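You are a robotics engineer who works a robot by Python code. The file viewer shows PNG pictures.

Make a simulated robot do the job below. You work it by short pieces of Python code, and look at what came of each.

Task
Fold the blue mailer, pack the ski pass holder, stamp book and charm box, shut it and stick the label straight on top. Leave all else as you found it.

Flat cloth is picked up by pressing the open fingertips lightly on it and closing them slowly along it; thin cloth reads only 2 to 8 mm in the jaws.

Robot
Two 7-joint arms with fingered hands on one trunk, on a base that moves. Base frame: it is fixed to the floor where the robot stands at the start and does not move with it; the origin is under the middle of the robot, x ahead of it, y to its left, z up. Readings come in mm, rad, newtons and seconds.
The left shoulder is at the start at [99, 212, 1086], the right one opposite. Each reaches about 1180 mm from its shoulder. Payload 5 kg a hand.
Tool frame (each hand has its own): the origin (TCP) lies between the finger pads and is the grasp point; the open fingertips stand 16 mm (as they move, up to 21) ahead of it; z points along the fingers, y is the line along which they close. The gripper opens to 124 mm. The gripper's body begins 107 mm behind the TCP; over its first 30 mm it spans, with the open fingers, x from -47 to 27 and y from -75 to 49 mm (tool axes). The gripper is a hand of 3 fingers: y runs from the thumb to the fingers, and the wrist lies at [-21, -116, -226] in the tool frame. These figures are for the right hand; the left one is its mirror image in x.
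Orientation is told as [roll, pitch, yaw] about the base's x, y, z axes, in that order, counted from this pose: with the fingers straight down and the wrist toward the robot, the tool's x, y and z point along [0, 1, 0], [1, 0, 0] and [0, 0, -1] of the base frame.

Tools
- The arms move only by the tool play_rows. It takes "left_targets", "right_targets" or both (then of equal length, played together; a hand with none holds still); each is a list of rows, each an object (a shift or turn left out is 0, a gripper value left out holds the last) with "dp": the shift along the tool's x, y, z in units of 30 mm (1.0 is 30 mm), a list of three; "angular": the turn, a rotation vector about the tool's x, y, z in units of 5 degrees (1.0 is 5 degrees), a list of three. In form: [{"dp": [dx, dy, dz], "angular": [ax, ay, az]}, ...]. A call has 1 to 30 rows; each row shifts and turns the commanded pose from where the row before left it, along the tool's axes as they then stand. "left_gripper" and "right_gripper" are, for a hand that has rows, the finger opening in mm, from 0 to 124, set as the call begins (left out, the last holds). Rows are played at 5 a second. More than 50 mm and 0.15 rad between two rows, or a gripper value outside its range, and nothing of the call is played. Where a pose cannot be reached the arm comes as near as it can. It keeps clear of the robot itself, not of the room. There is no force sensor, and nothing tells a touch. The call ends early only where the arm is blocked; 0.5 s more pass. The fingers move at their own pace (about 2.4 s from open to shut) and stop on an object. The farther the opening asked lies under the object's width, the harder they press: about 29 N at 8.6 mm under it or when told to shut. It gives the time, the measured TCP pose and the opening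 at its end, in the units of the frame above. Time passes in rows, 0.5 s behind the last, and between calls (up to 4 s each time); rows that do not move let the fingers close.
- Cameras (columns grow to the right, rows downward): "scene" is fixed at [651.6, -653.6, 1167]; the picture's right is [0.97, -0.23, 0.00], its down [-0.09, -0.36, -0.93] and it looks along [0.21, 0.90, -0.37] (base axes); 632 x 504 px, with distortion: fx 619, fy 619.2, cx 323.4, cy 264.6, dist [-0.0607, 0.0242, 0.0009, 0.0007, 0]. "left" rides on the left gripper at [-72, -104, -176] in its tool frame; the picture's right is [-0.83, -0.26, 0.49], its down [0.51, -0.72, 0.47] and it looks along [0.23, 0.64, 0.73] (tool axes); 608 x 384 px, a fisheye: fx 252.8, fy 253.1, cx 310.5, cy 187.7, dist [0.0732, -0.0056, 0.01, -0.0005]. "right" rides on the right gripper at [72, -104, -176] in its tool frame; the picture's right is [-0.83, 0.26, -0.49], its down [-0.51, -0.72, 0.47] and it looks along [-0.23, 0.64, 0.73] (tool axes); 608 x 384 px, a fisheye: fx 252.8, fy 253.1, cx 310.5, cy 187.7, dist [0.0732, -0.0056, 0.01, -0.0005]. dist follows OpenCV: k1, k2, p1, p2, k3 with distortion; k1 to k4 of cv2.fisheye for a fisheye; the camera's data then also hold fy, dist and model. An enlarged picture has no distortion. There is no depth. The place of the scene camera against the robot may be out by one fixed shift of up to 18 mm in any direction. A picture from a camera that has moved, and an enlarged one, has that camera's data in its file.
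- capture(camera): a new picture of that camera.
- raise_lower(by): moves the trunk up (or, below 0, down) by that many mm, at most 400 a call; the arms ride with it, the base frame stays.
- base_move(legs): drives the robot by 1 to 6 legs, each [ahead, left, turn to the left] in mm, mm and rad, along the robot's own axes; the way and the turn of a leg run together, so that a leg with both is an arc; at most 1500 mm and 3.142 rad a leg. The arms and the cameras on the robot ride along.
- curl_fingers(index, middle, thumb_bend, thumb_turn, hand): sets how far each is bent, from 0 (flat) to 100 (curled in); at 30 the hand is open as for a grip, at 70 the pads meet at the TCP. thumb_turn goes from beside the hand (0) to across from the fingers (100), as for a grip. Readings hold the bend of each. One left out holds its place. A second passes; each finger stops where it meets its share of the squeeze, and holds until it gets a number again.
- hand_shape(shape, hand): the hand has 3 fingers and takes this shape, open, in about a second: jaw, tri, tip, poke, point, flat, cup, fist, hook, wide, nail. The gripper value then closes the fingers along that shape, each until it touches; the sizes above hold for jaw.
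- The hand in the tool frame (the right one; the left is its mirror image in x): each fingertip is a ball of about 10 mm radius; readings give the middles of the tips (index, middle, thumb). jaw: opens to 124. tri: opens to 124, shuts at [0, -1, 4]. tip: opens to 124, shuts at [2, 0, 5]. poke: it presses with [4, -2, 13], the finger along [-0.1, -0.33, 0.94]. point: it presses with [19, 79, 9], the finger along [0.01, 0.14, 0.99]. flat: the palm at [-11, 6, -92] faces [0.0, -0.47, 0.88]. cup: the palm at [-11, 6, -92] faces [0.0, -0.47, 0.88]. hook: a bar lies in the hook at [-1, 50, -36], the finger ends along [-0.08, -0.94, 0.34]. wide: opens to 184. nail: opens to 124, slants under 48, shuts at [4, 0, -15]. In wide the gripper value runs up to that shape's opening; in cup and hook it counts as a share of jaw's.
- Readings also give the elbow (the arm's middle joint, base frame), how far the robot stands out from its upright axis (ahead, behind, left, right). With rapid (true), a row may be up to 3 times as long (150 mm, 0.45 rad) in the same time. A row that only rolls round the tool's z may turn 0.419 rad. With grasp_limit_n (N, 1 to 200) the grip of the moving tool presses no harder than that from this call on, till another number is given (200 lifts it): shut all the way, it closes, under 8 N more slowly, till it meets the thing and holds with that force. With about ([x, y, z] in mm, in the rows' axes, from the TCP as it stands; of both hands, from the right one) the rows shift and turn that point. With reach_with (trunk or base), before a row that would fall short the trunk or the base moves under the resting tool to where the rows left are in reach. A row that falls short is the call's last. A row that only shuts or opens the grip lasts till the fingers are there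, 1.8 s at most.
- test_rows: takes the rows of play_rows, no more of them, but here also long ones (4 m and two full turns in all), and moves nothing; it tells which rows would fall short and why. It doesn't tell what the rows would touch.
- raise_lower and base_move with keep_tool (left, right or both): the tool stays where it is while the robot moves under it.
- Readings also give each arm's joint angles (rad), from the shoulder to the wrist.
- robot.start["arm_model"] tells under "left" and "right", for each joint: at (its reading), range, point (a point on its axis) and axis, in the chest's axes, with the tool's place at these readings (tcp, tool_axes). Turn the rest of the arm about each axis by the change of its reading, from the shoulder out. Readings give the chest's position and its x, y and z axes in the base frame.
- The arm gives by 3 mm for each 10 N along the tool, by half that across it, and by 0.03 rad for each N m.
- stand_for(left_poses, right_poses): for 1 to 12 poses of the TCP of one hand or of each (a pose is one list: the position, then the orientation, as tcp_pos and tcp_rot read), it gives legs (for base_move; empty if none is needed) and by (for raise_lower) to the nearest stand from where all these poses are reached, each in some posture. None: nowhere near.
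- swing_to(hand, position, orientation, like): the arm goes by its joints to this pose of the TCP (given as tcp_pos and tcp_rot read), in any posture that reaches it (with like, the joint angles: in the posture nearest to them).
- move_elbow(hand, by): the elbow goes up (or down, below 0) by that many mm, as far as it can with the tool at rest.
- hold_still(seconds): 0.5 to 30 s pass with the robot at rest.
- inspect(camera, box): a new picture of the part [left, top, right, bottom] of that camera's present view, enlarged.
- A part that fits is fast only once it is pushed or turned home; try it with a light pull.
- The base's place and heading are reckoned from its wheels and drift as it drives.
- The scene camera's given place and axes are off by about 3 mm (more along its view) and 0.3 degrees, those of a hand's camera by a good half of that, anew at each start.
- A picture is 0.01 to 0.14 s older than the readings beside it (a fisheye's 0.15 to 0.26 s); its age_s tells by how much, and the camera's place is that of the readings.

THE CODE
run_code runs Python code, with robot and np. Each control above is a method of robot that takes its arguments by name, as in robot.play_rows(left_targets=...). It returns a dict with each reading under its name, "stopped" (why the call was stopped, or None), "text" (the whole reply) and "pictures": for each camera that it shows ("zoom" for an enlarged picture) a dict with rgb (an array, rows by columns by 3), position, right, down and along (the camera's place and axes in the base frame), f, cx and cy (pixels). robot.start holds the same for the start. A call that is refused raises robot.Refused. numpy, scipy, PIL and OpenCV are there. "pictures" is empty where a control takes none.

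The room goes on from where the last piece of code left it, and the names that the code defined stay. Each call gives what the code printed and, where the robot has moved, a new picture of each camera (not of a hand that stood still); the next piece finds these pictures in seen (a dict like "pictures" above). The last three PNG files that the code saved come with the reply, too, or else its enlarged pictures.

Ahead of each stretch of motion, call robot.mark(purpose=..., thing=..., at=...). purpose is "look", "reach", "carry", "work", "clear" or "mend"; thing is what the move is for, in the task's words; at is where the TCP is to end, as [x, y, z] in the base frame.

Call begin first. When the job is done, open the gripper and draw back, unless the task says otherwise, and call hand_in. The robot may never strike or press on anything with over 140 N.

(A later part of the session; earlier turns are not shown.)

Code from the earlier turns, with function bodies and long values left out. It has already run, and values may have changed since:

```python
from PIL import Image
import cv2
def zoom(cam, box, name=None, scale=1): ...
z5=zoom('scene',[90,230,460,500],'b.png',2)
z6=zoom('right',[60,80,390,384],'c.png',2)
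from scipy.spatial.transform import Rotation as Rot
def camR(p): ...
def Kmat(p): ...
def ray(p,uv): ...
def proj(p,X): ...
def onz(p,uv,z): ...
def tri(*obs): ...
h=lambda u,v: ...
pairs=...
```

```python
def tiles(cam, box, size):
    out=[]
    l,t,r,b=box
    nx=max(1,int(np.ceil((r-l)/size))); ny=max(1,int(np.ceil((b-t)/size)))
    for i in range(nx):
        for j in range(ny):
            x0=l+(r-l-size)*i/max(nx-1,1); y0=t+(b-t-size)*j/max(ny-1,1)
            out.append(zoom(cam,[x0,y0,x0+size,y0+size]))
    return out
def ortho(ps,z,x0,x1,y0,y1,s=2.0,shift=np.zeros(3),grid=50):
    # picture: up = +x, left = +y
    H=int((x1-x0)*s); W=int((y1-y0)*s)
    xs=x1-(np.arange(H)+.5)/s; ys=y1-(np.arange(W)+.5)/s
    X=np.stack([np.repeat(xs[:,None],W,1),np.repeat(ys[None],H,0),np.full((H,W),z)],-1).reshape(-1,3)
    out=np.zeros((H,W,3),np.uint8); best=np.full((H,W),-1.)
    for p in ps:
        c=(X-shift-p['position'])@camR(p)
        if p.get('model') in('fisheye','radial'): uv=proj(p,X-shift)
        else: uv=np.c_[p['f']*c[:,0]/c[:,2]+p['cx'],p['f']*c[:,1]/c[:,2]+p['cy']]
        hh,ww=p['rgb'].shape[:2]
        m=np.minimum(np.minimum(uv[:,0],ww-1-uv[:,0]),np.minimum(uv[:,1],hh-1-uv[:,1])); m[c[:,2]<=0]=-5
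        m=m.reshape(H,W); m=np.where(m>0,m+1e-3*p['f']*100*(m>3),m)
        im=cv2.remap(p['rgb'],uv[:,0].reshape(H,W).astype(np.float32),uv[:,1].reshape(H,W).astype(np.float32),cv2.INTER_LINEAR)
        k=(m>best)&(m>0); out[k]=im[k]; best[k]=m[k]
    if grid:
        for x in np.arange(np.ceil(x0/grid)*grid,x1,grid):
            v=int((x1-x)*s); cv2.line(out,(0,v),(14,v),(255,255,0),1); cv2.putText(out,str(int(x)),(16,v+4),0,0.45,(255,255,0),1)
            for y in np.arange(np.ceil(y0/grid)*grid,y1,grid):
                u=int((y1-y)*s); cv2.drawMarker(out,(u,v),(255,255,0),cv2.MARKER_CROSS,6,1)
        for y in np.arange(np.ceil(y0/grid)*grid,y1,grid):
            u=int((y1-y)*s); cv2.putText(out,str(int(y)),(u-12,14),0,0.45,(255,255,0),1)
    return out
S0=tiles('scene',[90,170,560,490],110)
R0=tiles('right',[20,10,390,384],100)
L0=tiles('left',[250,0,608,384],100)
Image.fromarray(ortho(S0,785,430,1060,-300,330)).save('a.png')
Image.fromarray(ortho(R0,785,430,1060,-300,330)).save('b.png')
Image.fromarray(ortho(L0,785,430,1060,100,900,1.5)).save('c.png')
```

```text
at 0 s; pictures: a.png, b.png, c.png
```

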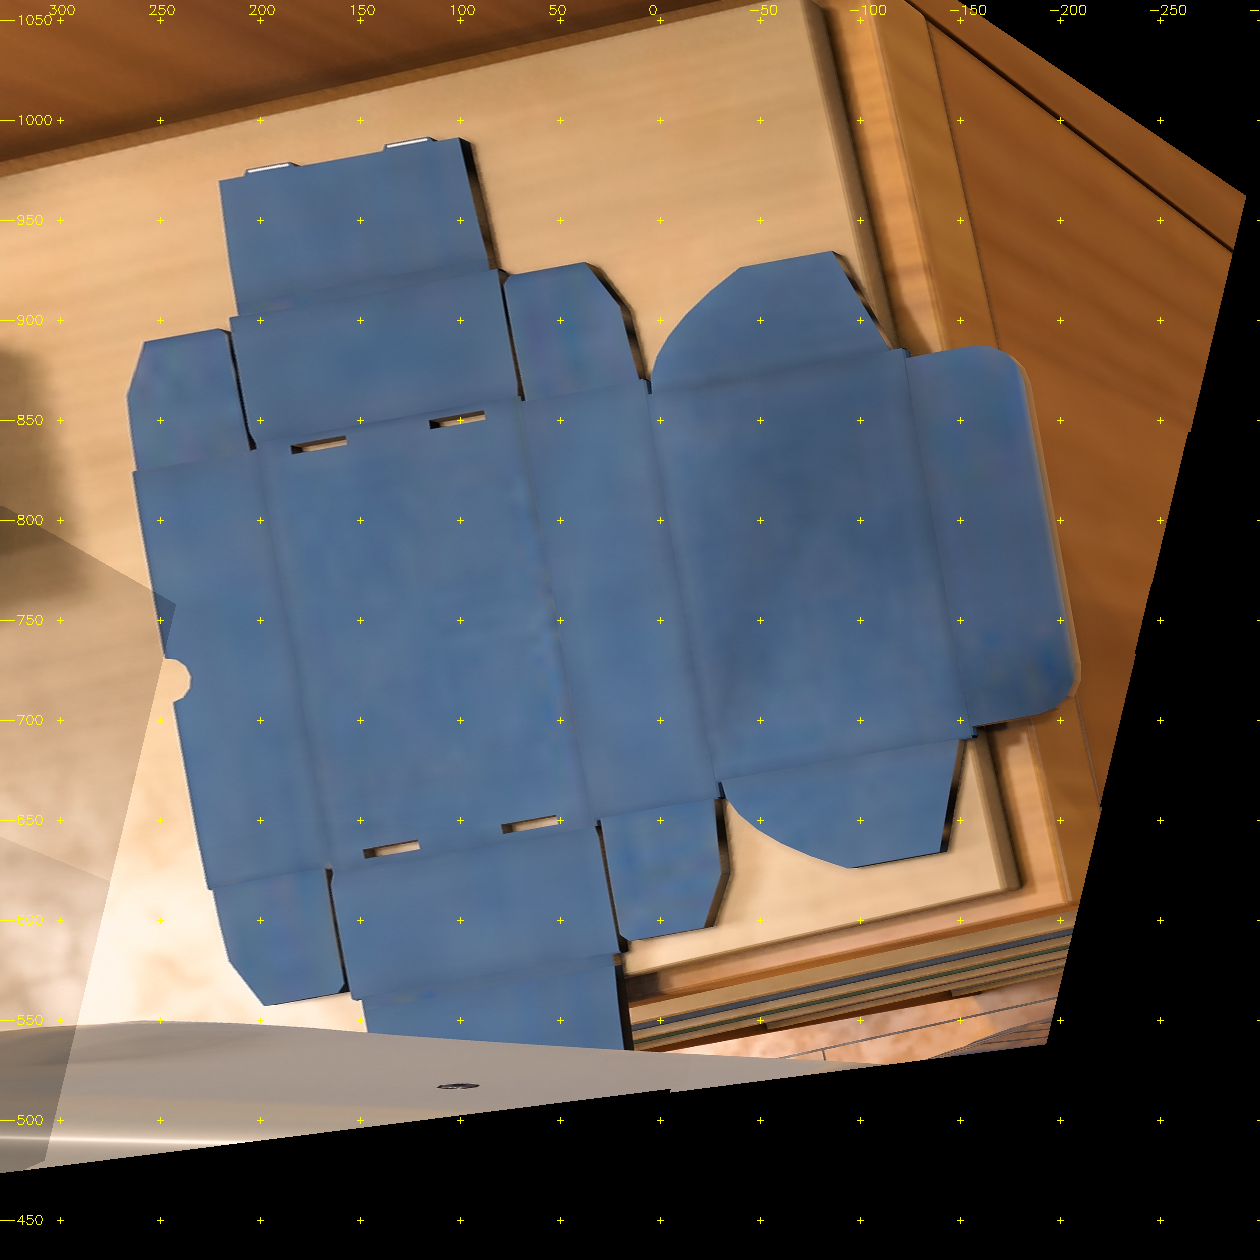

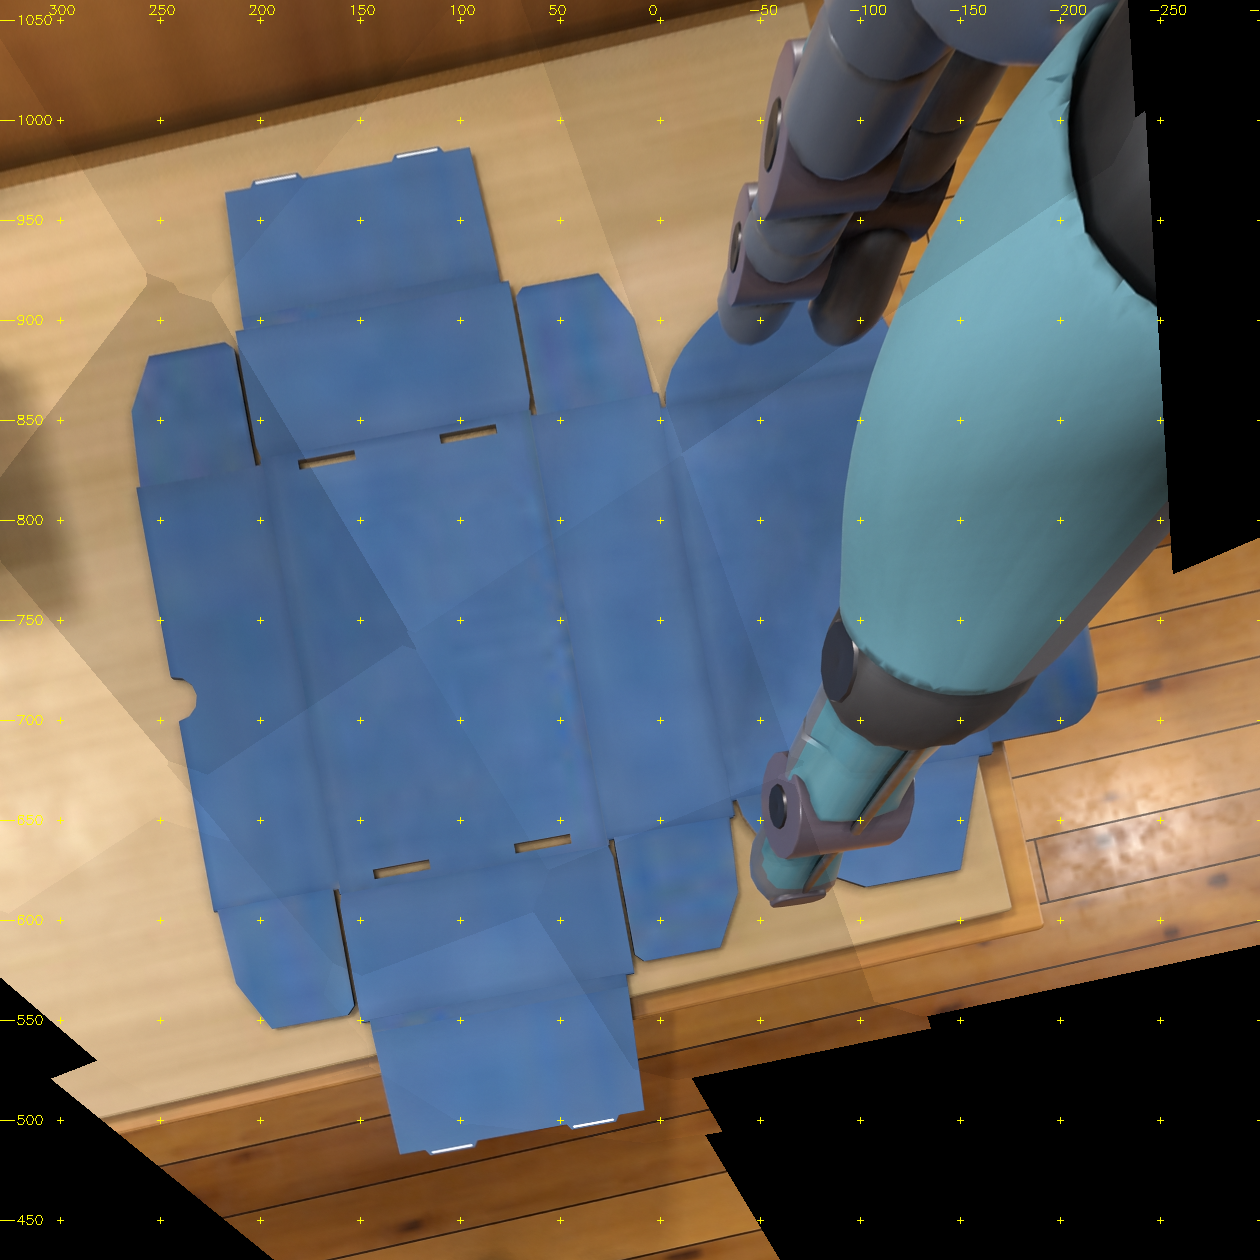

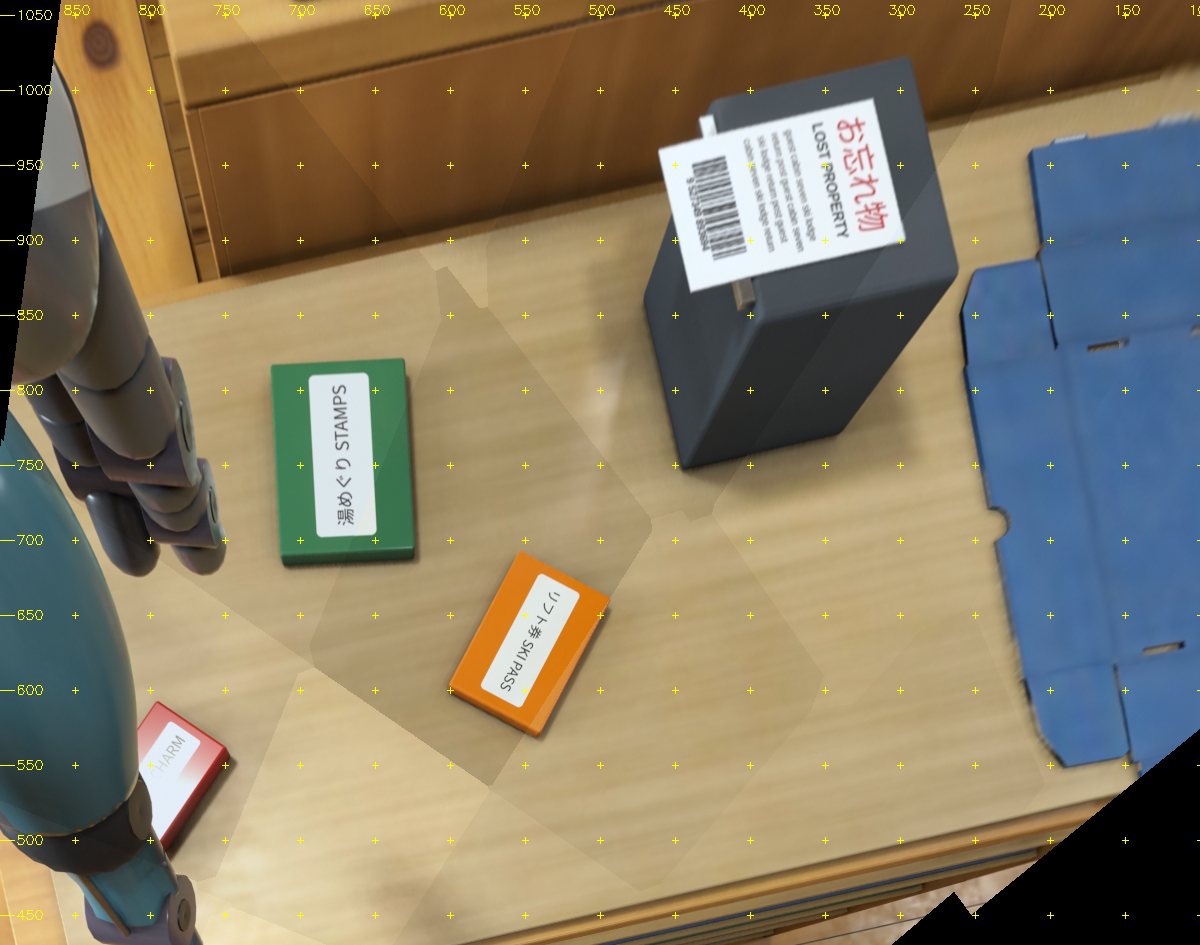

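```python
za=zoom('scene',[350,255,455,339],'a.png',2)
zb=zoom('scene',[225,130,330,240],'b.png',2)
zc=zoom('scene',[110,150,215,250],'c.png',2)
```

```text
at 0 s; pictures: a.png, b.png, c.png
```

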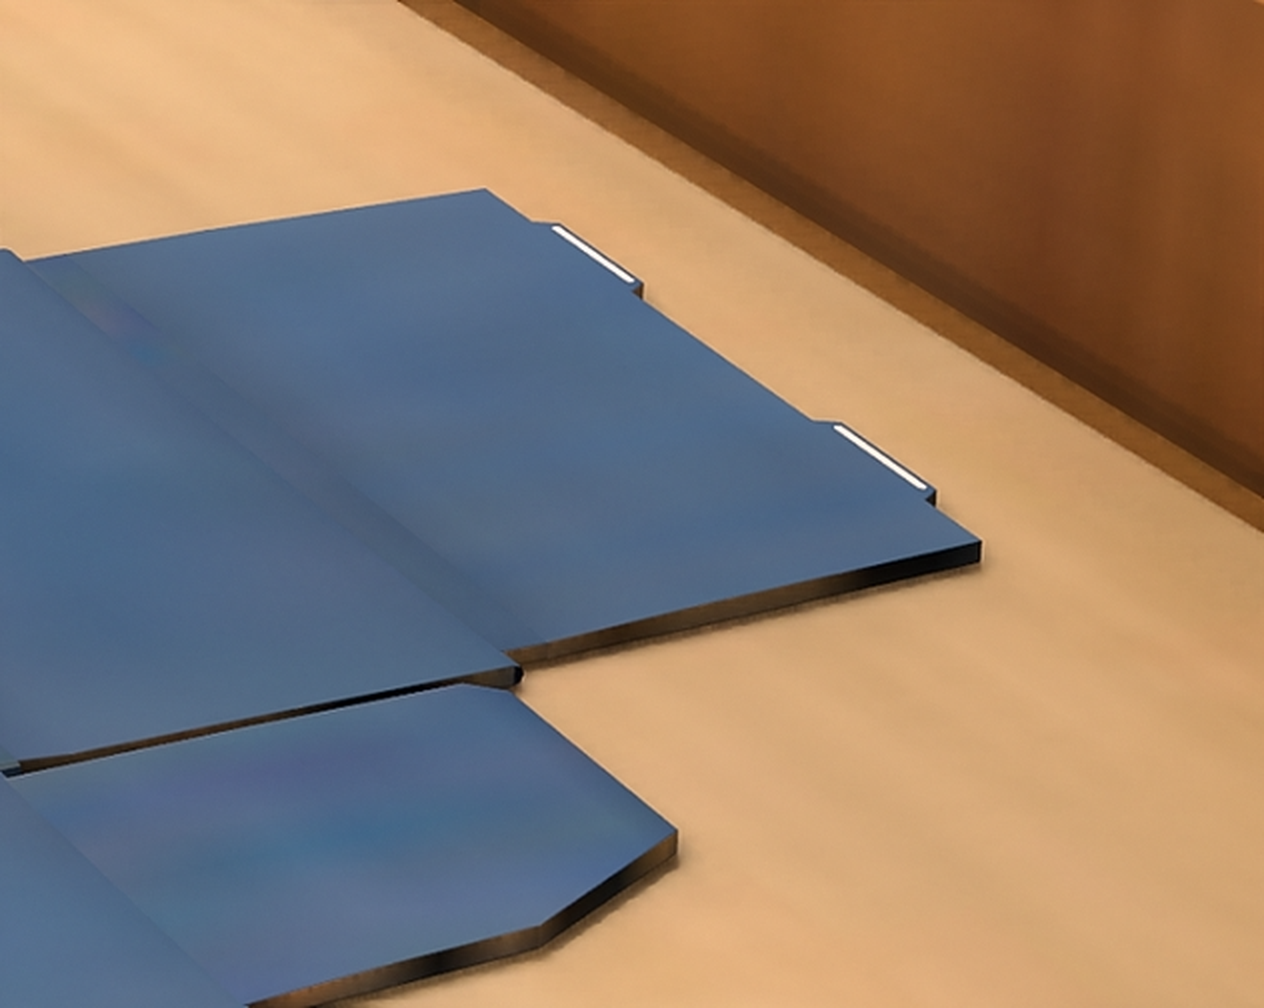

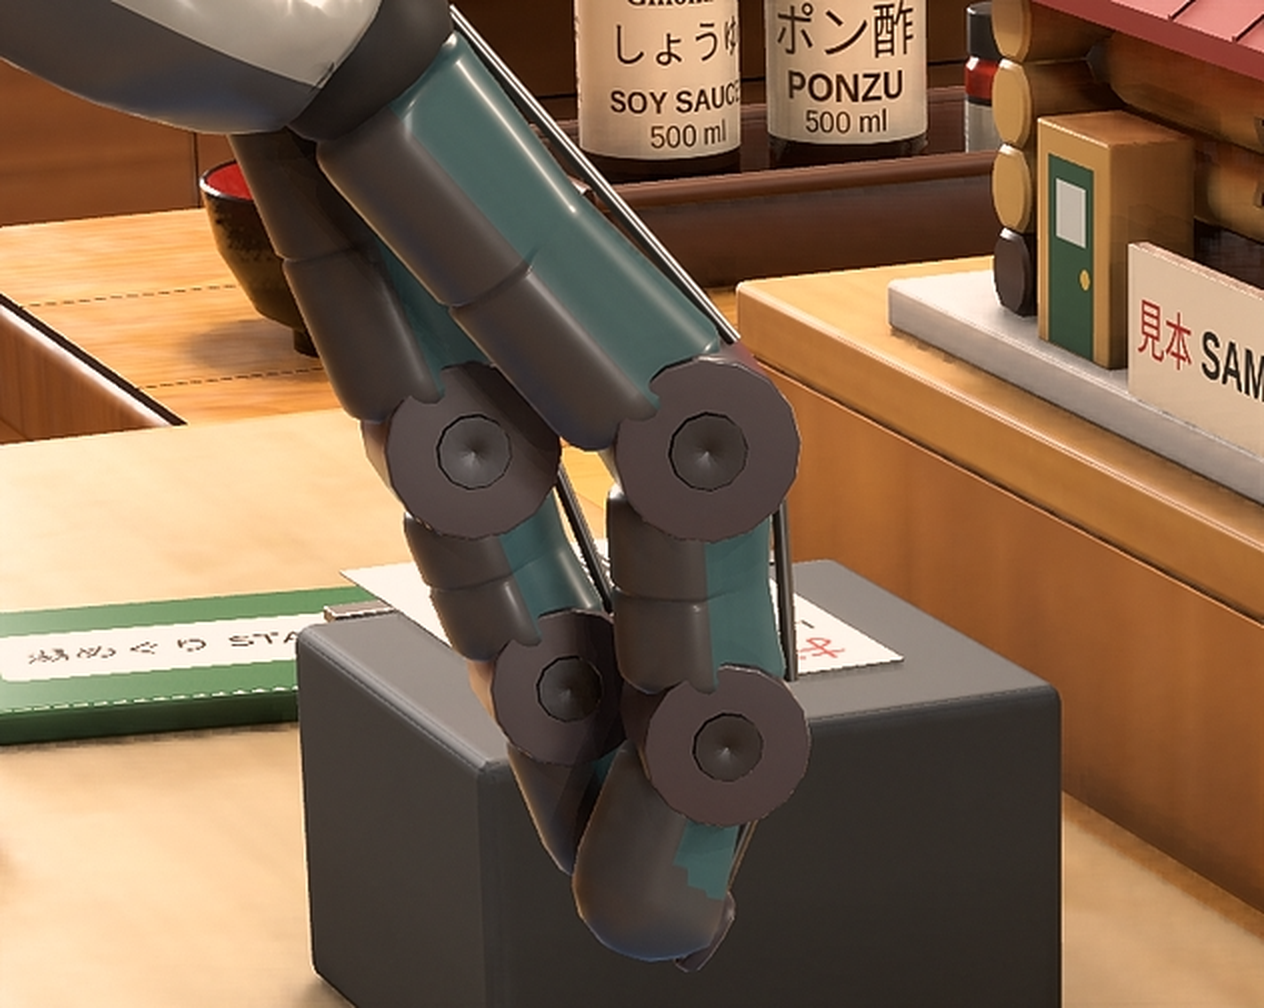

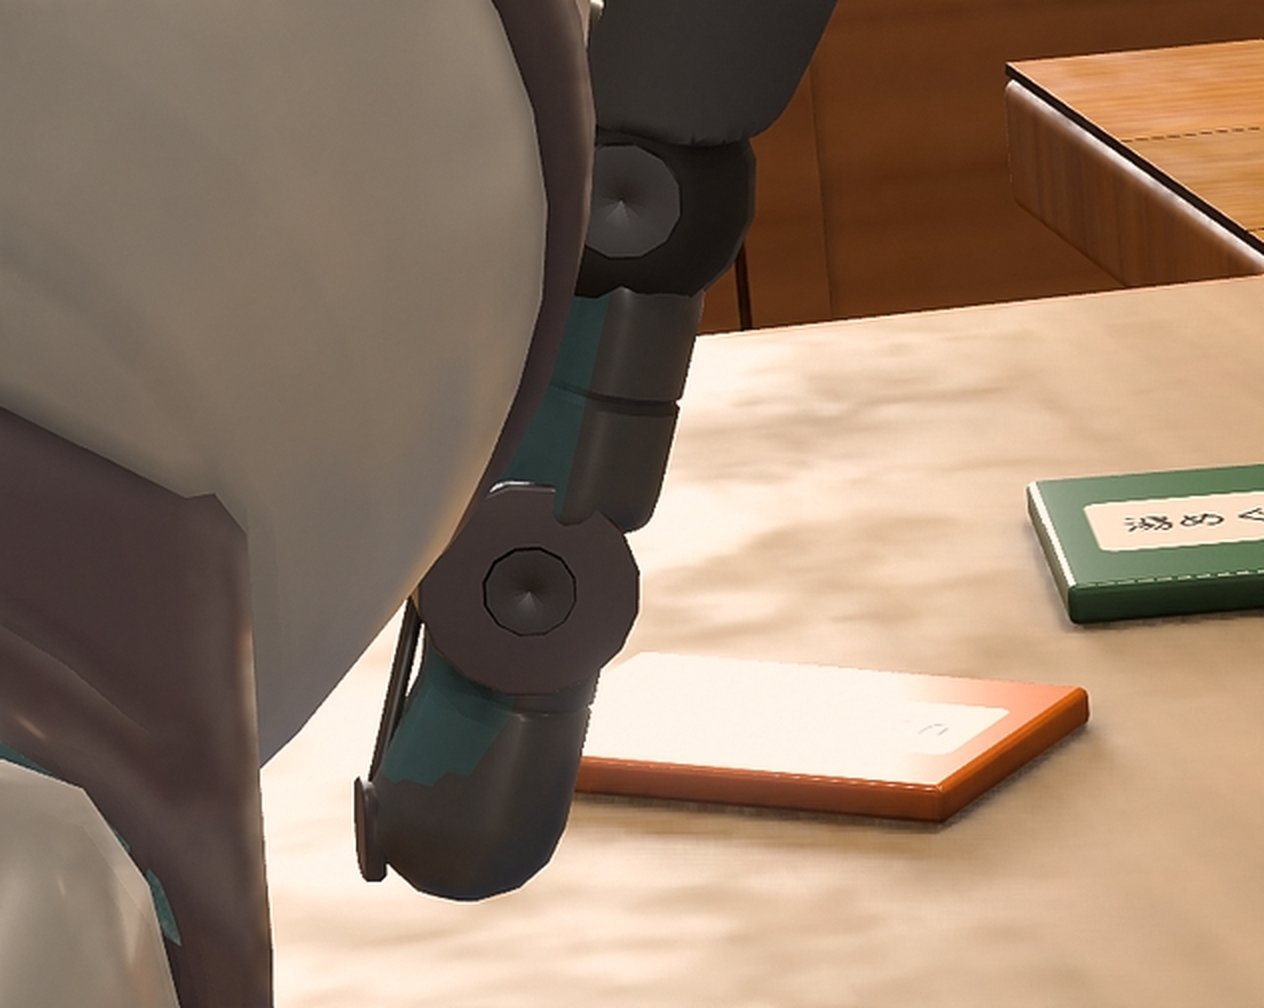

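```python
a=[ortho(P,787,800,1000,150,290,4,grid=20) for P in (S0,R0,L0)]
Image.fromarray(np.hstack(a)).save('a.png')
a=[ortho(P,787,520,740,110,260,4,grid=20) for P in (S0,R0,L0)]
Image.fromarray(np.hstack(a)).save('b.png')
```

```text
at 0 s; pictures: a.png, b.png
```

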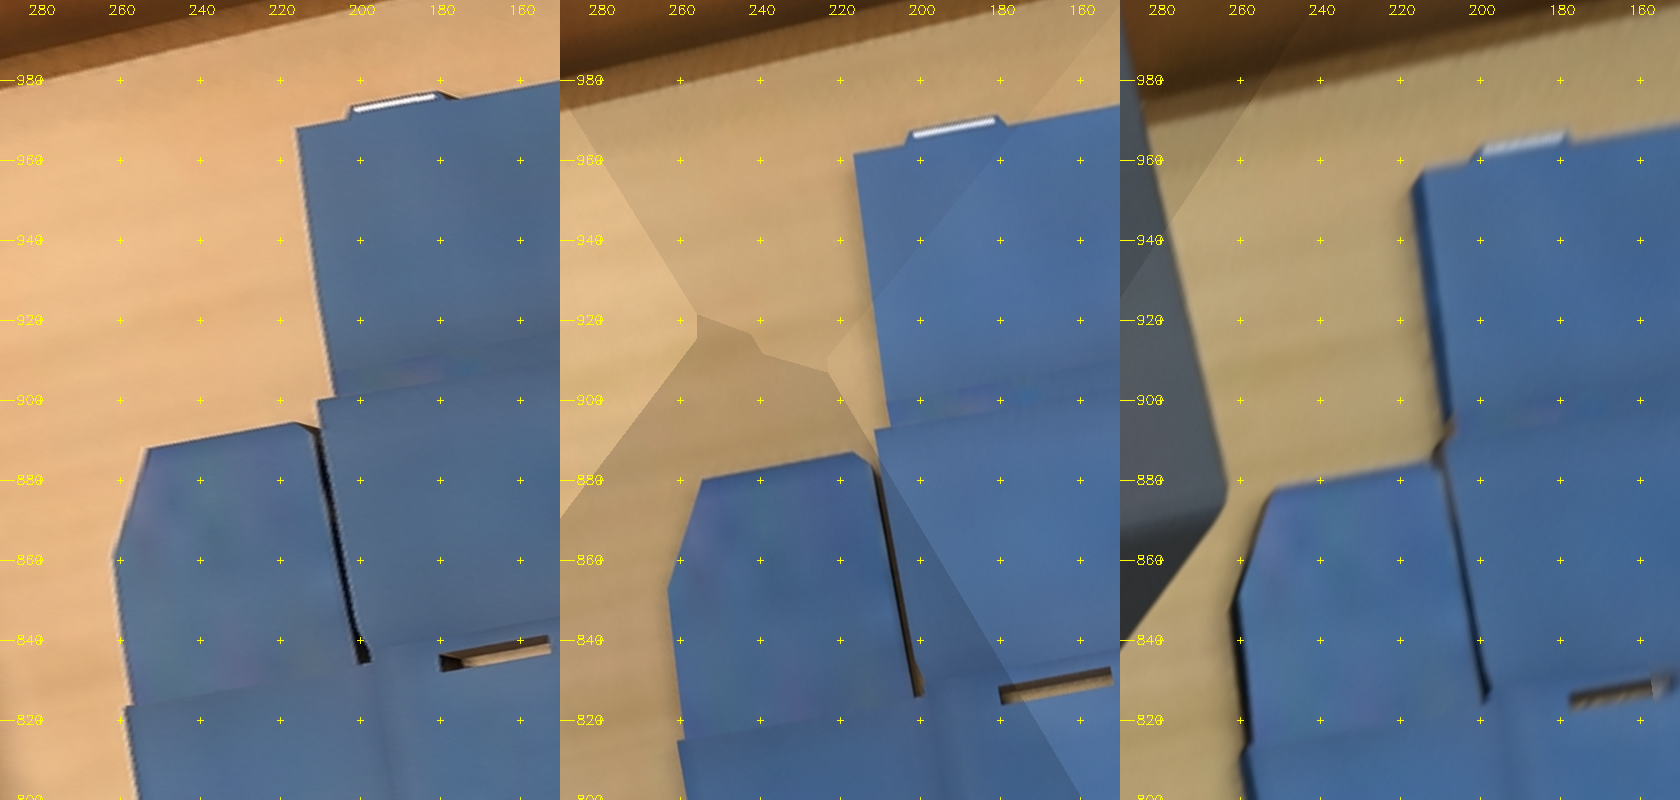

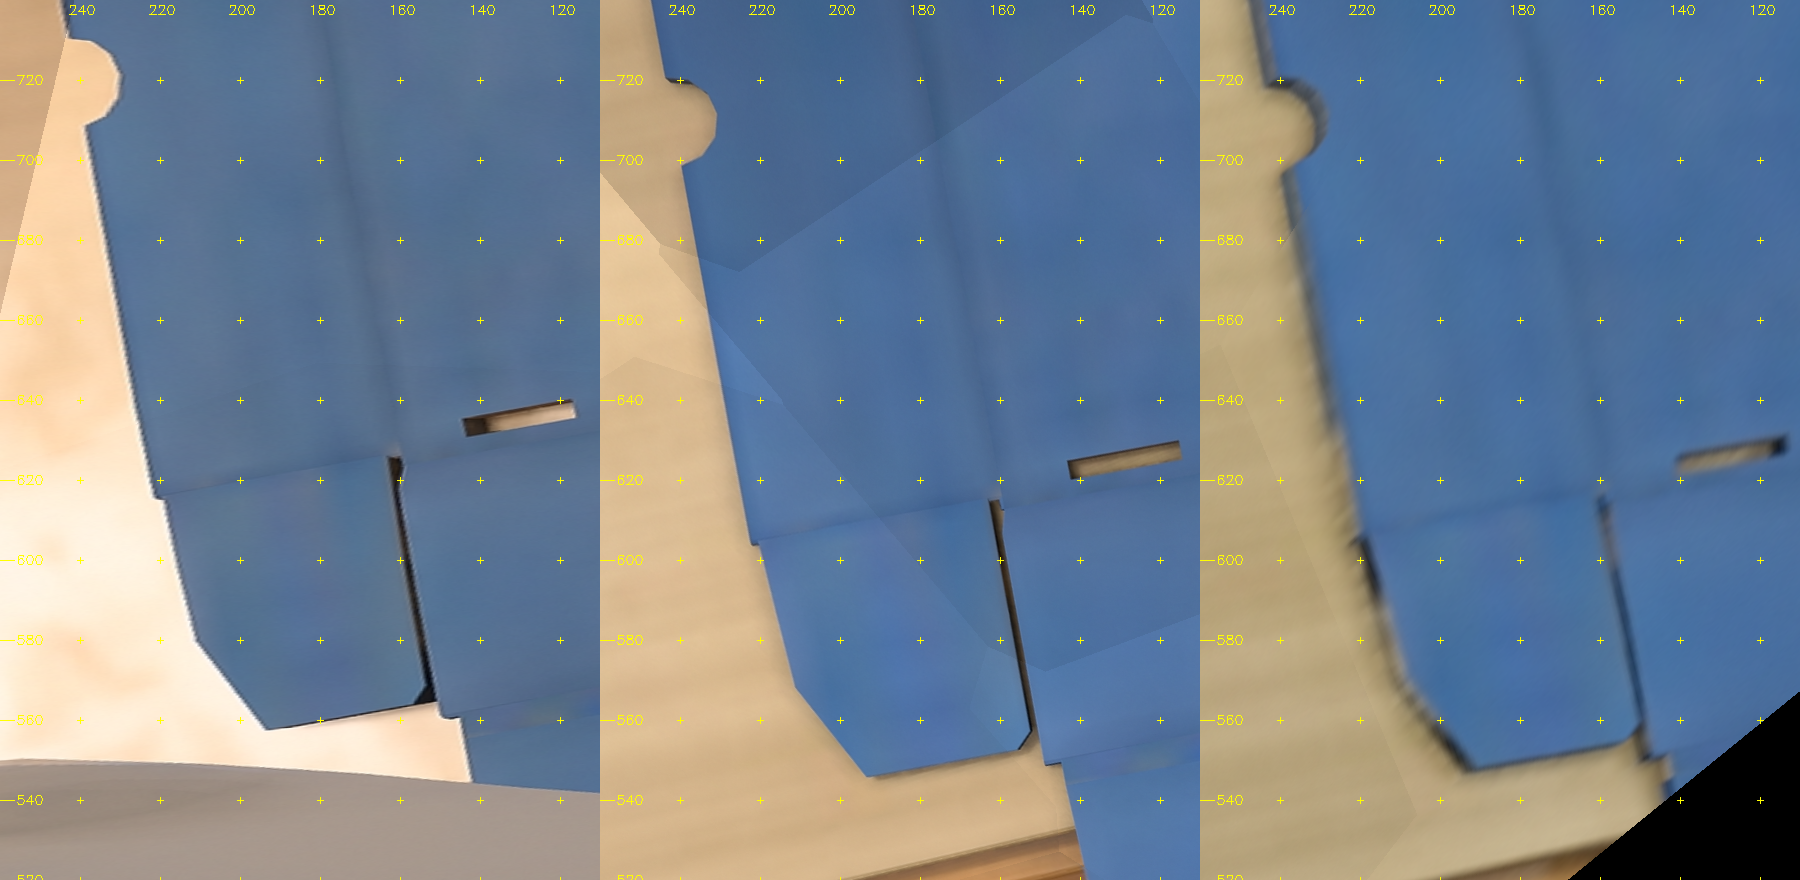

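```python
from scipy.optimize import least_squares
P0=robot.start['pictures']
def o2w(u,v,x1,y1,s,z): return np.array([x1-v/s,y1-u/s,z])
obs=[] # (point id, cam, world point on the ray)
def add(i,c,X): obs.append((i,c,X))
A=[((297,128),(854,154),(1424,172)),((147,449),(702,480),(1274,490)),((296,422),(853,452),(1428,461)),((126,706),(677,741),(1247,745)),((494,653),(1056,686),(1622,692)),((394,102),(954,128),(1523,143))]
for i,t in enumerate(A):
    for k,c in enumerate(('scene','right','left')): add(i,c,o2w(t[k][0]-560*k,t[k][1],1000,290,4,787))
B=[((268,728),(867,776),(1476,767)),((197,641),(796,687),(1409,679)),((519,418),(1124,460),(1731,454)),((86,126),(681,166),(1294,172)),((156,496),(751,544),(1368,535))]
for i,t in enumerate(B):
    for k,c in enumerate(('scene','right','left')): add(10+i,c,o2w(t[k][0]-600*k,t[k][1],740,260,4,787))
C=[((460,138),(470,148)),((849,868),(866,887)),((939,852),(960,869)),((629,940),(644,961)),((704,927),(721,947)),((584,263),(599,274)),((529,824),(543,843)),((457,420),(468,434))]
for i,t in enumerate(C):
    for k,c in enumerate(('scene','right')): add(20+i,c,o2w(t[k][0],t[k][1],1060,330,2,785))
ids=sorted(set(o[0] for o in obs)); cams=['scene','right','left']
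def res(x):
    z=x[0]; cp={c:x[1+6*k:7+6*k] for k,c in enumerate(cams)}; pts=x[19:].reshape(-1,2); r=[]
    for i,c,X in obs:
        p=P0[c]['position']; d=X-p; d=Rot.from_rotvec(cp[c][3:]*1e-3).apply(d); p=p+cp[c][:3]
        Y=p+d*(z-p[2])/d[2]; r+=list((Y[:2]-pts[ids.index(i)])/(0.4 if c!='left' else 0.7))
    r+=list(cp['scene'][:3]/10)+list(cp['scene'][3:]/4)
    for c in cams[1:]: r+=list(cp[c][:3]/1.5)+list(cp[c][3:]/2.5)
    return np.array(r)
x0=np.r_[787,np.zeros(18),np.array([[o[2][:2] for o in obs if o[0]==i][0] for i in ids]).ravel()]
s=least_squares(res,x0); cov=np.linalg.inv(s.jac.T@s.jac)
print(s.x[0],np.sqrt(cov[0,0]),'\n',s.x[1:19].reshape(3,6),np.sqrt(np.mean(s.fun**2)))
CAL={'scene':s.x[1:7].copy()}
for c,k in (('right',7),('left',13)):
    Rc=camR(P0[c]); CAL[c]=np.r_[Rc.T@s.x[k:k+3],Rc.T@s.x[k+3:k+6]]   # in camera axes
def fix(p,c):
    q=dict(p); R=camR(p)
    if c=='scene': dp=CAL[c][:3]; dr=CAL[c][3:]
    else: dp=R@CAL[c][:3]; dr=R@CAL[c][3:]
    R=Rot.from_rotvec(dr*1e-3).as_matrix()@R
    q['position']=p['position']+dp; q['right'],q['down'],q['along']=R.T
    return q
ZT=s.x[0]
pts=dict(zip(ids,s.x[19:].reshape(-1,2)))
sl=[pts[4],pts[27],pts[12],pts[26]]
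O=np.mean(sl,0); d=(sl[0]+sl[1]-sl[2]-sl[3]); ang=np.arctan2(d[1],d[0]); print(O,np.degrees(ang),np.linalg.norm(d)/2)
def orthoB(ps,O,ang,z,u0,u1,v0,v1,s=2.0,grid=20):
    # top-down view in the box frame (up=+U, left=+V)
    Rz=Rot.from_euler('z',-ang).as_matrix(); qs=[]
    for p in ps:
        q=dict(p); q['position']=Rz@(p['position']-np.r_[O[:2],0])
        for k in('right','down','along'): q[k]=Rz@p[k]
        qs.append(q)
    return ortho(qs,z,u0,u1,v0,v1,s,grid=grid)
Image.fromarray(orthoB([fix(p,'scene') for p in S0],O,ang,ZT,-260,290,-340,160,3)).save('a.png')
Image.fromarray(orthoB([fix(p,'right') for p in R0],O,ang,ZT,-260,290,-340,160,3)).save('b.png')
```

```text
791.1672909597295 1.7887219104505026 
 [[-7.4 -0.6  0.4  3.4  2.3  4. ]
 [ 0.6  0.3 -1.5  0.5  1.2 -0.9]
 [-0.5 -0.3  1.5 -1.2 -1.5 -1.2]] 0.5378918925434053
[730.6 112.2] 10.256030401911952 203.26051369611906
at 0 s; pictures: a.png, b.png
```

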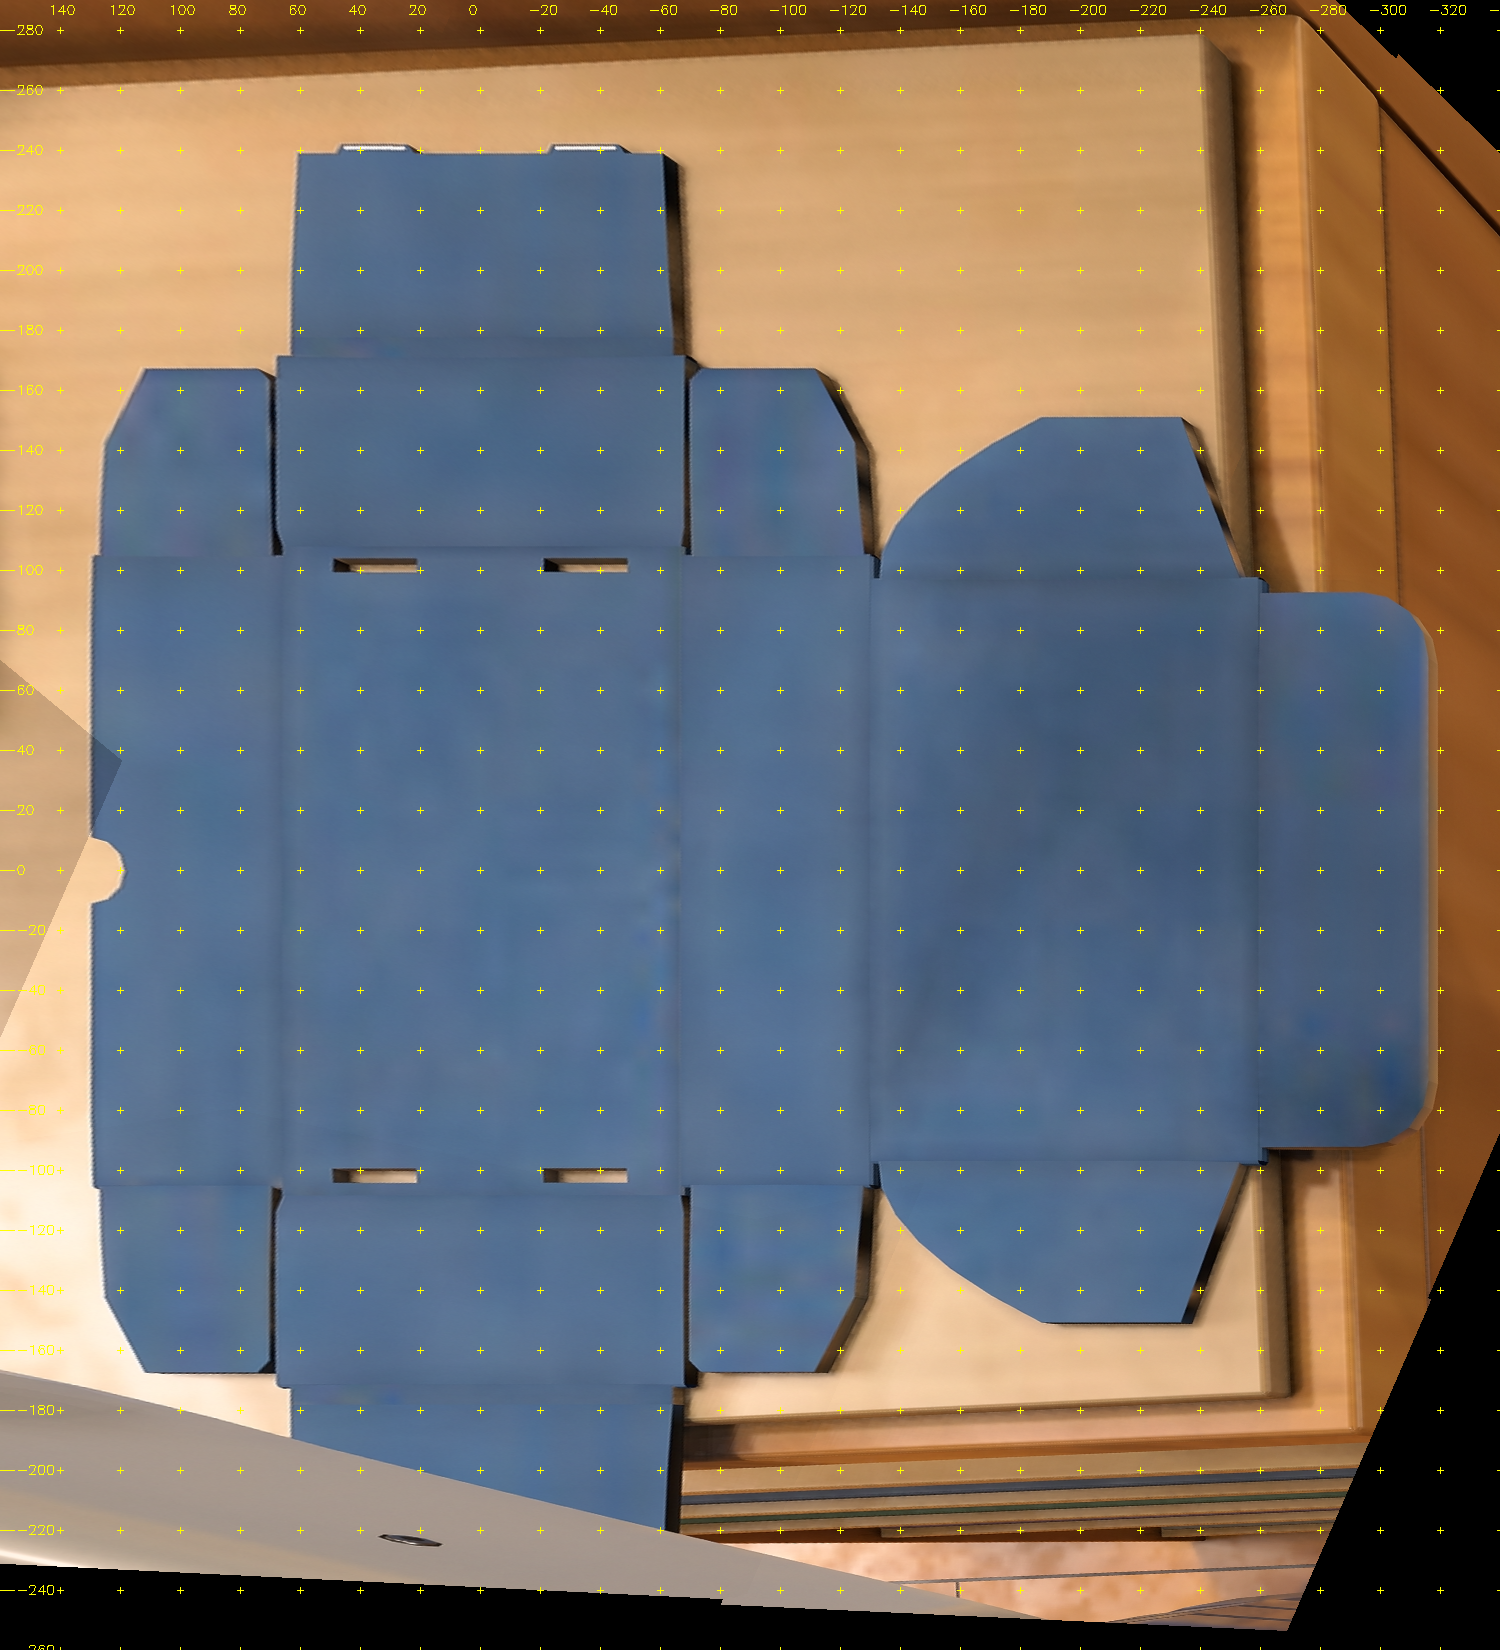

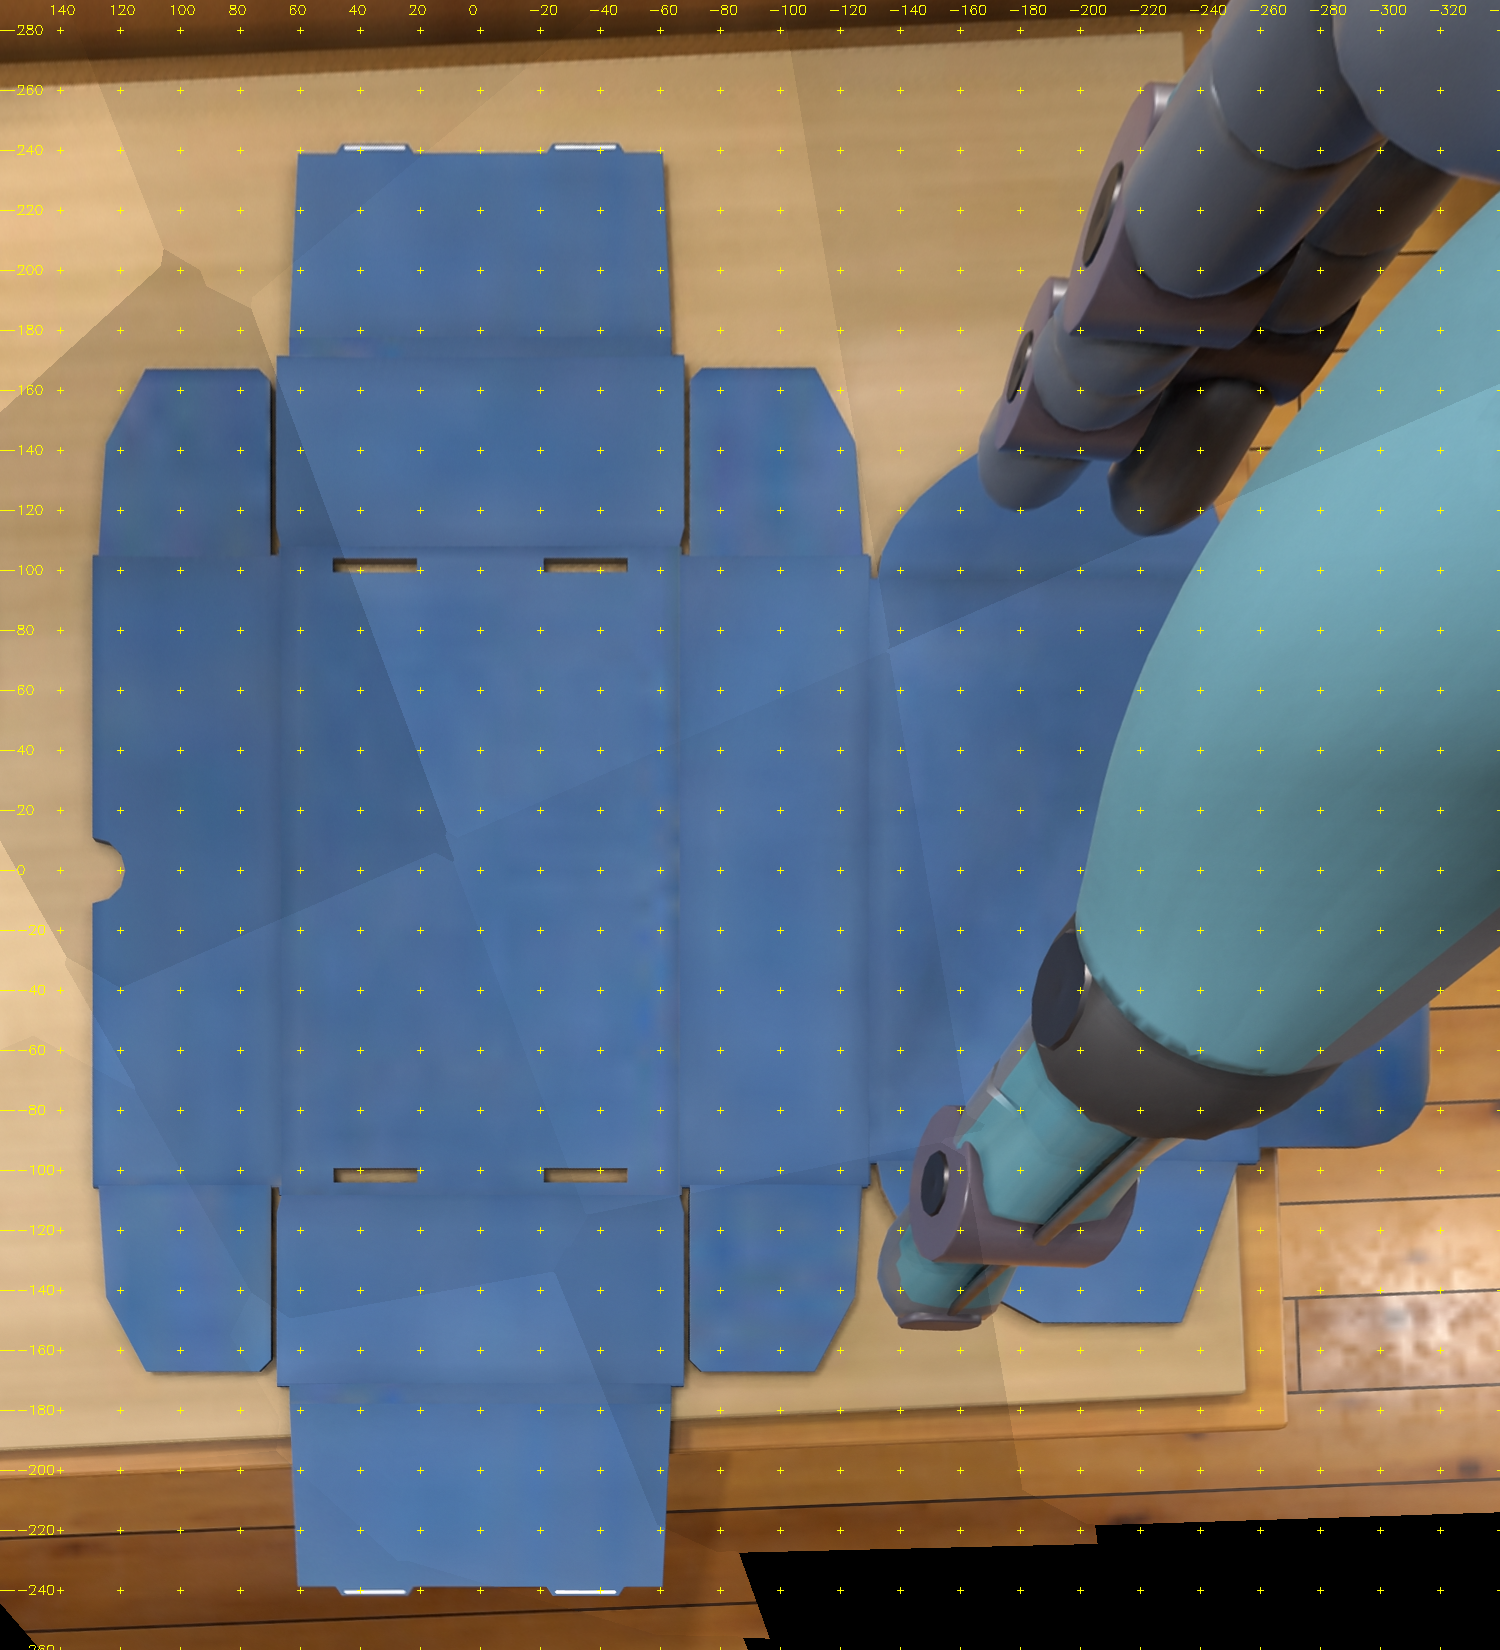

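```python
R00=np.array([[0,1,0],[1,0,0],[0,0,-1.]]).T
def rpy2R(r): return Rot.from_euler('xyz',r).as_matrix()@R00
def R2rpy(R): return Rot.from_matrix(R@R00.T).as_euler('xyz')
st=robot.start
Rr=rpy2R(st['right_tcp_rot']); pr=np.array(st['right_tcp_pos'])
def ontoolx(p,uv,xt):
    p=fix(p,'scene'); d=Rr.T@ray(p,h(*uv))[0]; o=Rr.T@(p['position']-pr); return o+d*(xt-o[0])/d[0]
for n,uv,xt in [('mPIP',(708,451),-27),('mDIP',(728,745),-27),('mball',(652,885),-16),('mnail',(690,970),-18),('mnailback',(733,900),-18),('mMCP',(375,45),-27),('iPIP',(474,453),0),('iDIP',(569,688),-1),('PIPedge',(800,451),-27),('DIPedge',(810,745),-27),('balledge',(575,880),-16)]:
    print(n,ontoolx(zb,uv,xt))
for n,uv,xt in [('tIP',(529,591),-11),('tMCP',(620,201),-11),('tball',(470,812),0),('tnail',(375,880),-3),('tnailback',(365,780),-3),('edge',(638,591),-11)]:
    print(n,ontoolx(zc,uv,xt))
zd=zoom('scene',[0,0,330,300],'a.png',2)
ze=zoom('right',[250,80,608,384],'b.png',2)
```

```text
mPIP [-27.   78.3 -50.4]
mDIP [-27.   79.8 -15. ]
mball [-16.   72.    5.2]
mnail [-18.   76.   15.7]
mnailback [-18.   81.5   7.2]
mMCP [-27.   42.  -98.4]
iPIP [  0.   54.5 -45.1]
iDIP [ -1.   64.8 -15.6]
PIPedge [-27.   89.1 -49.8]
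DIPedge [-27.   89.6 -14.4]
balledge [-16.   62.7   3.9]
tIP [-11.  -62.  -23.4]
tMCP [-11.  -48.8 -64.1]
tball [  0.  -71.2   3.8]
tnail [ -3.  -81.5   9.7]
tnailback [ -3.  -81.3  -1.5]
edge [-11.  -51.  -22.7]
at 0 s; pictures: a.png, b.png
```

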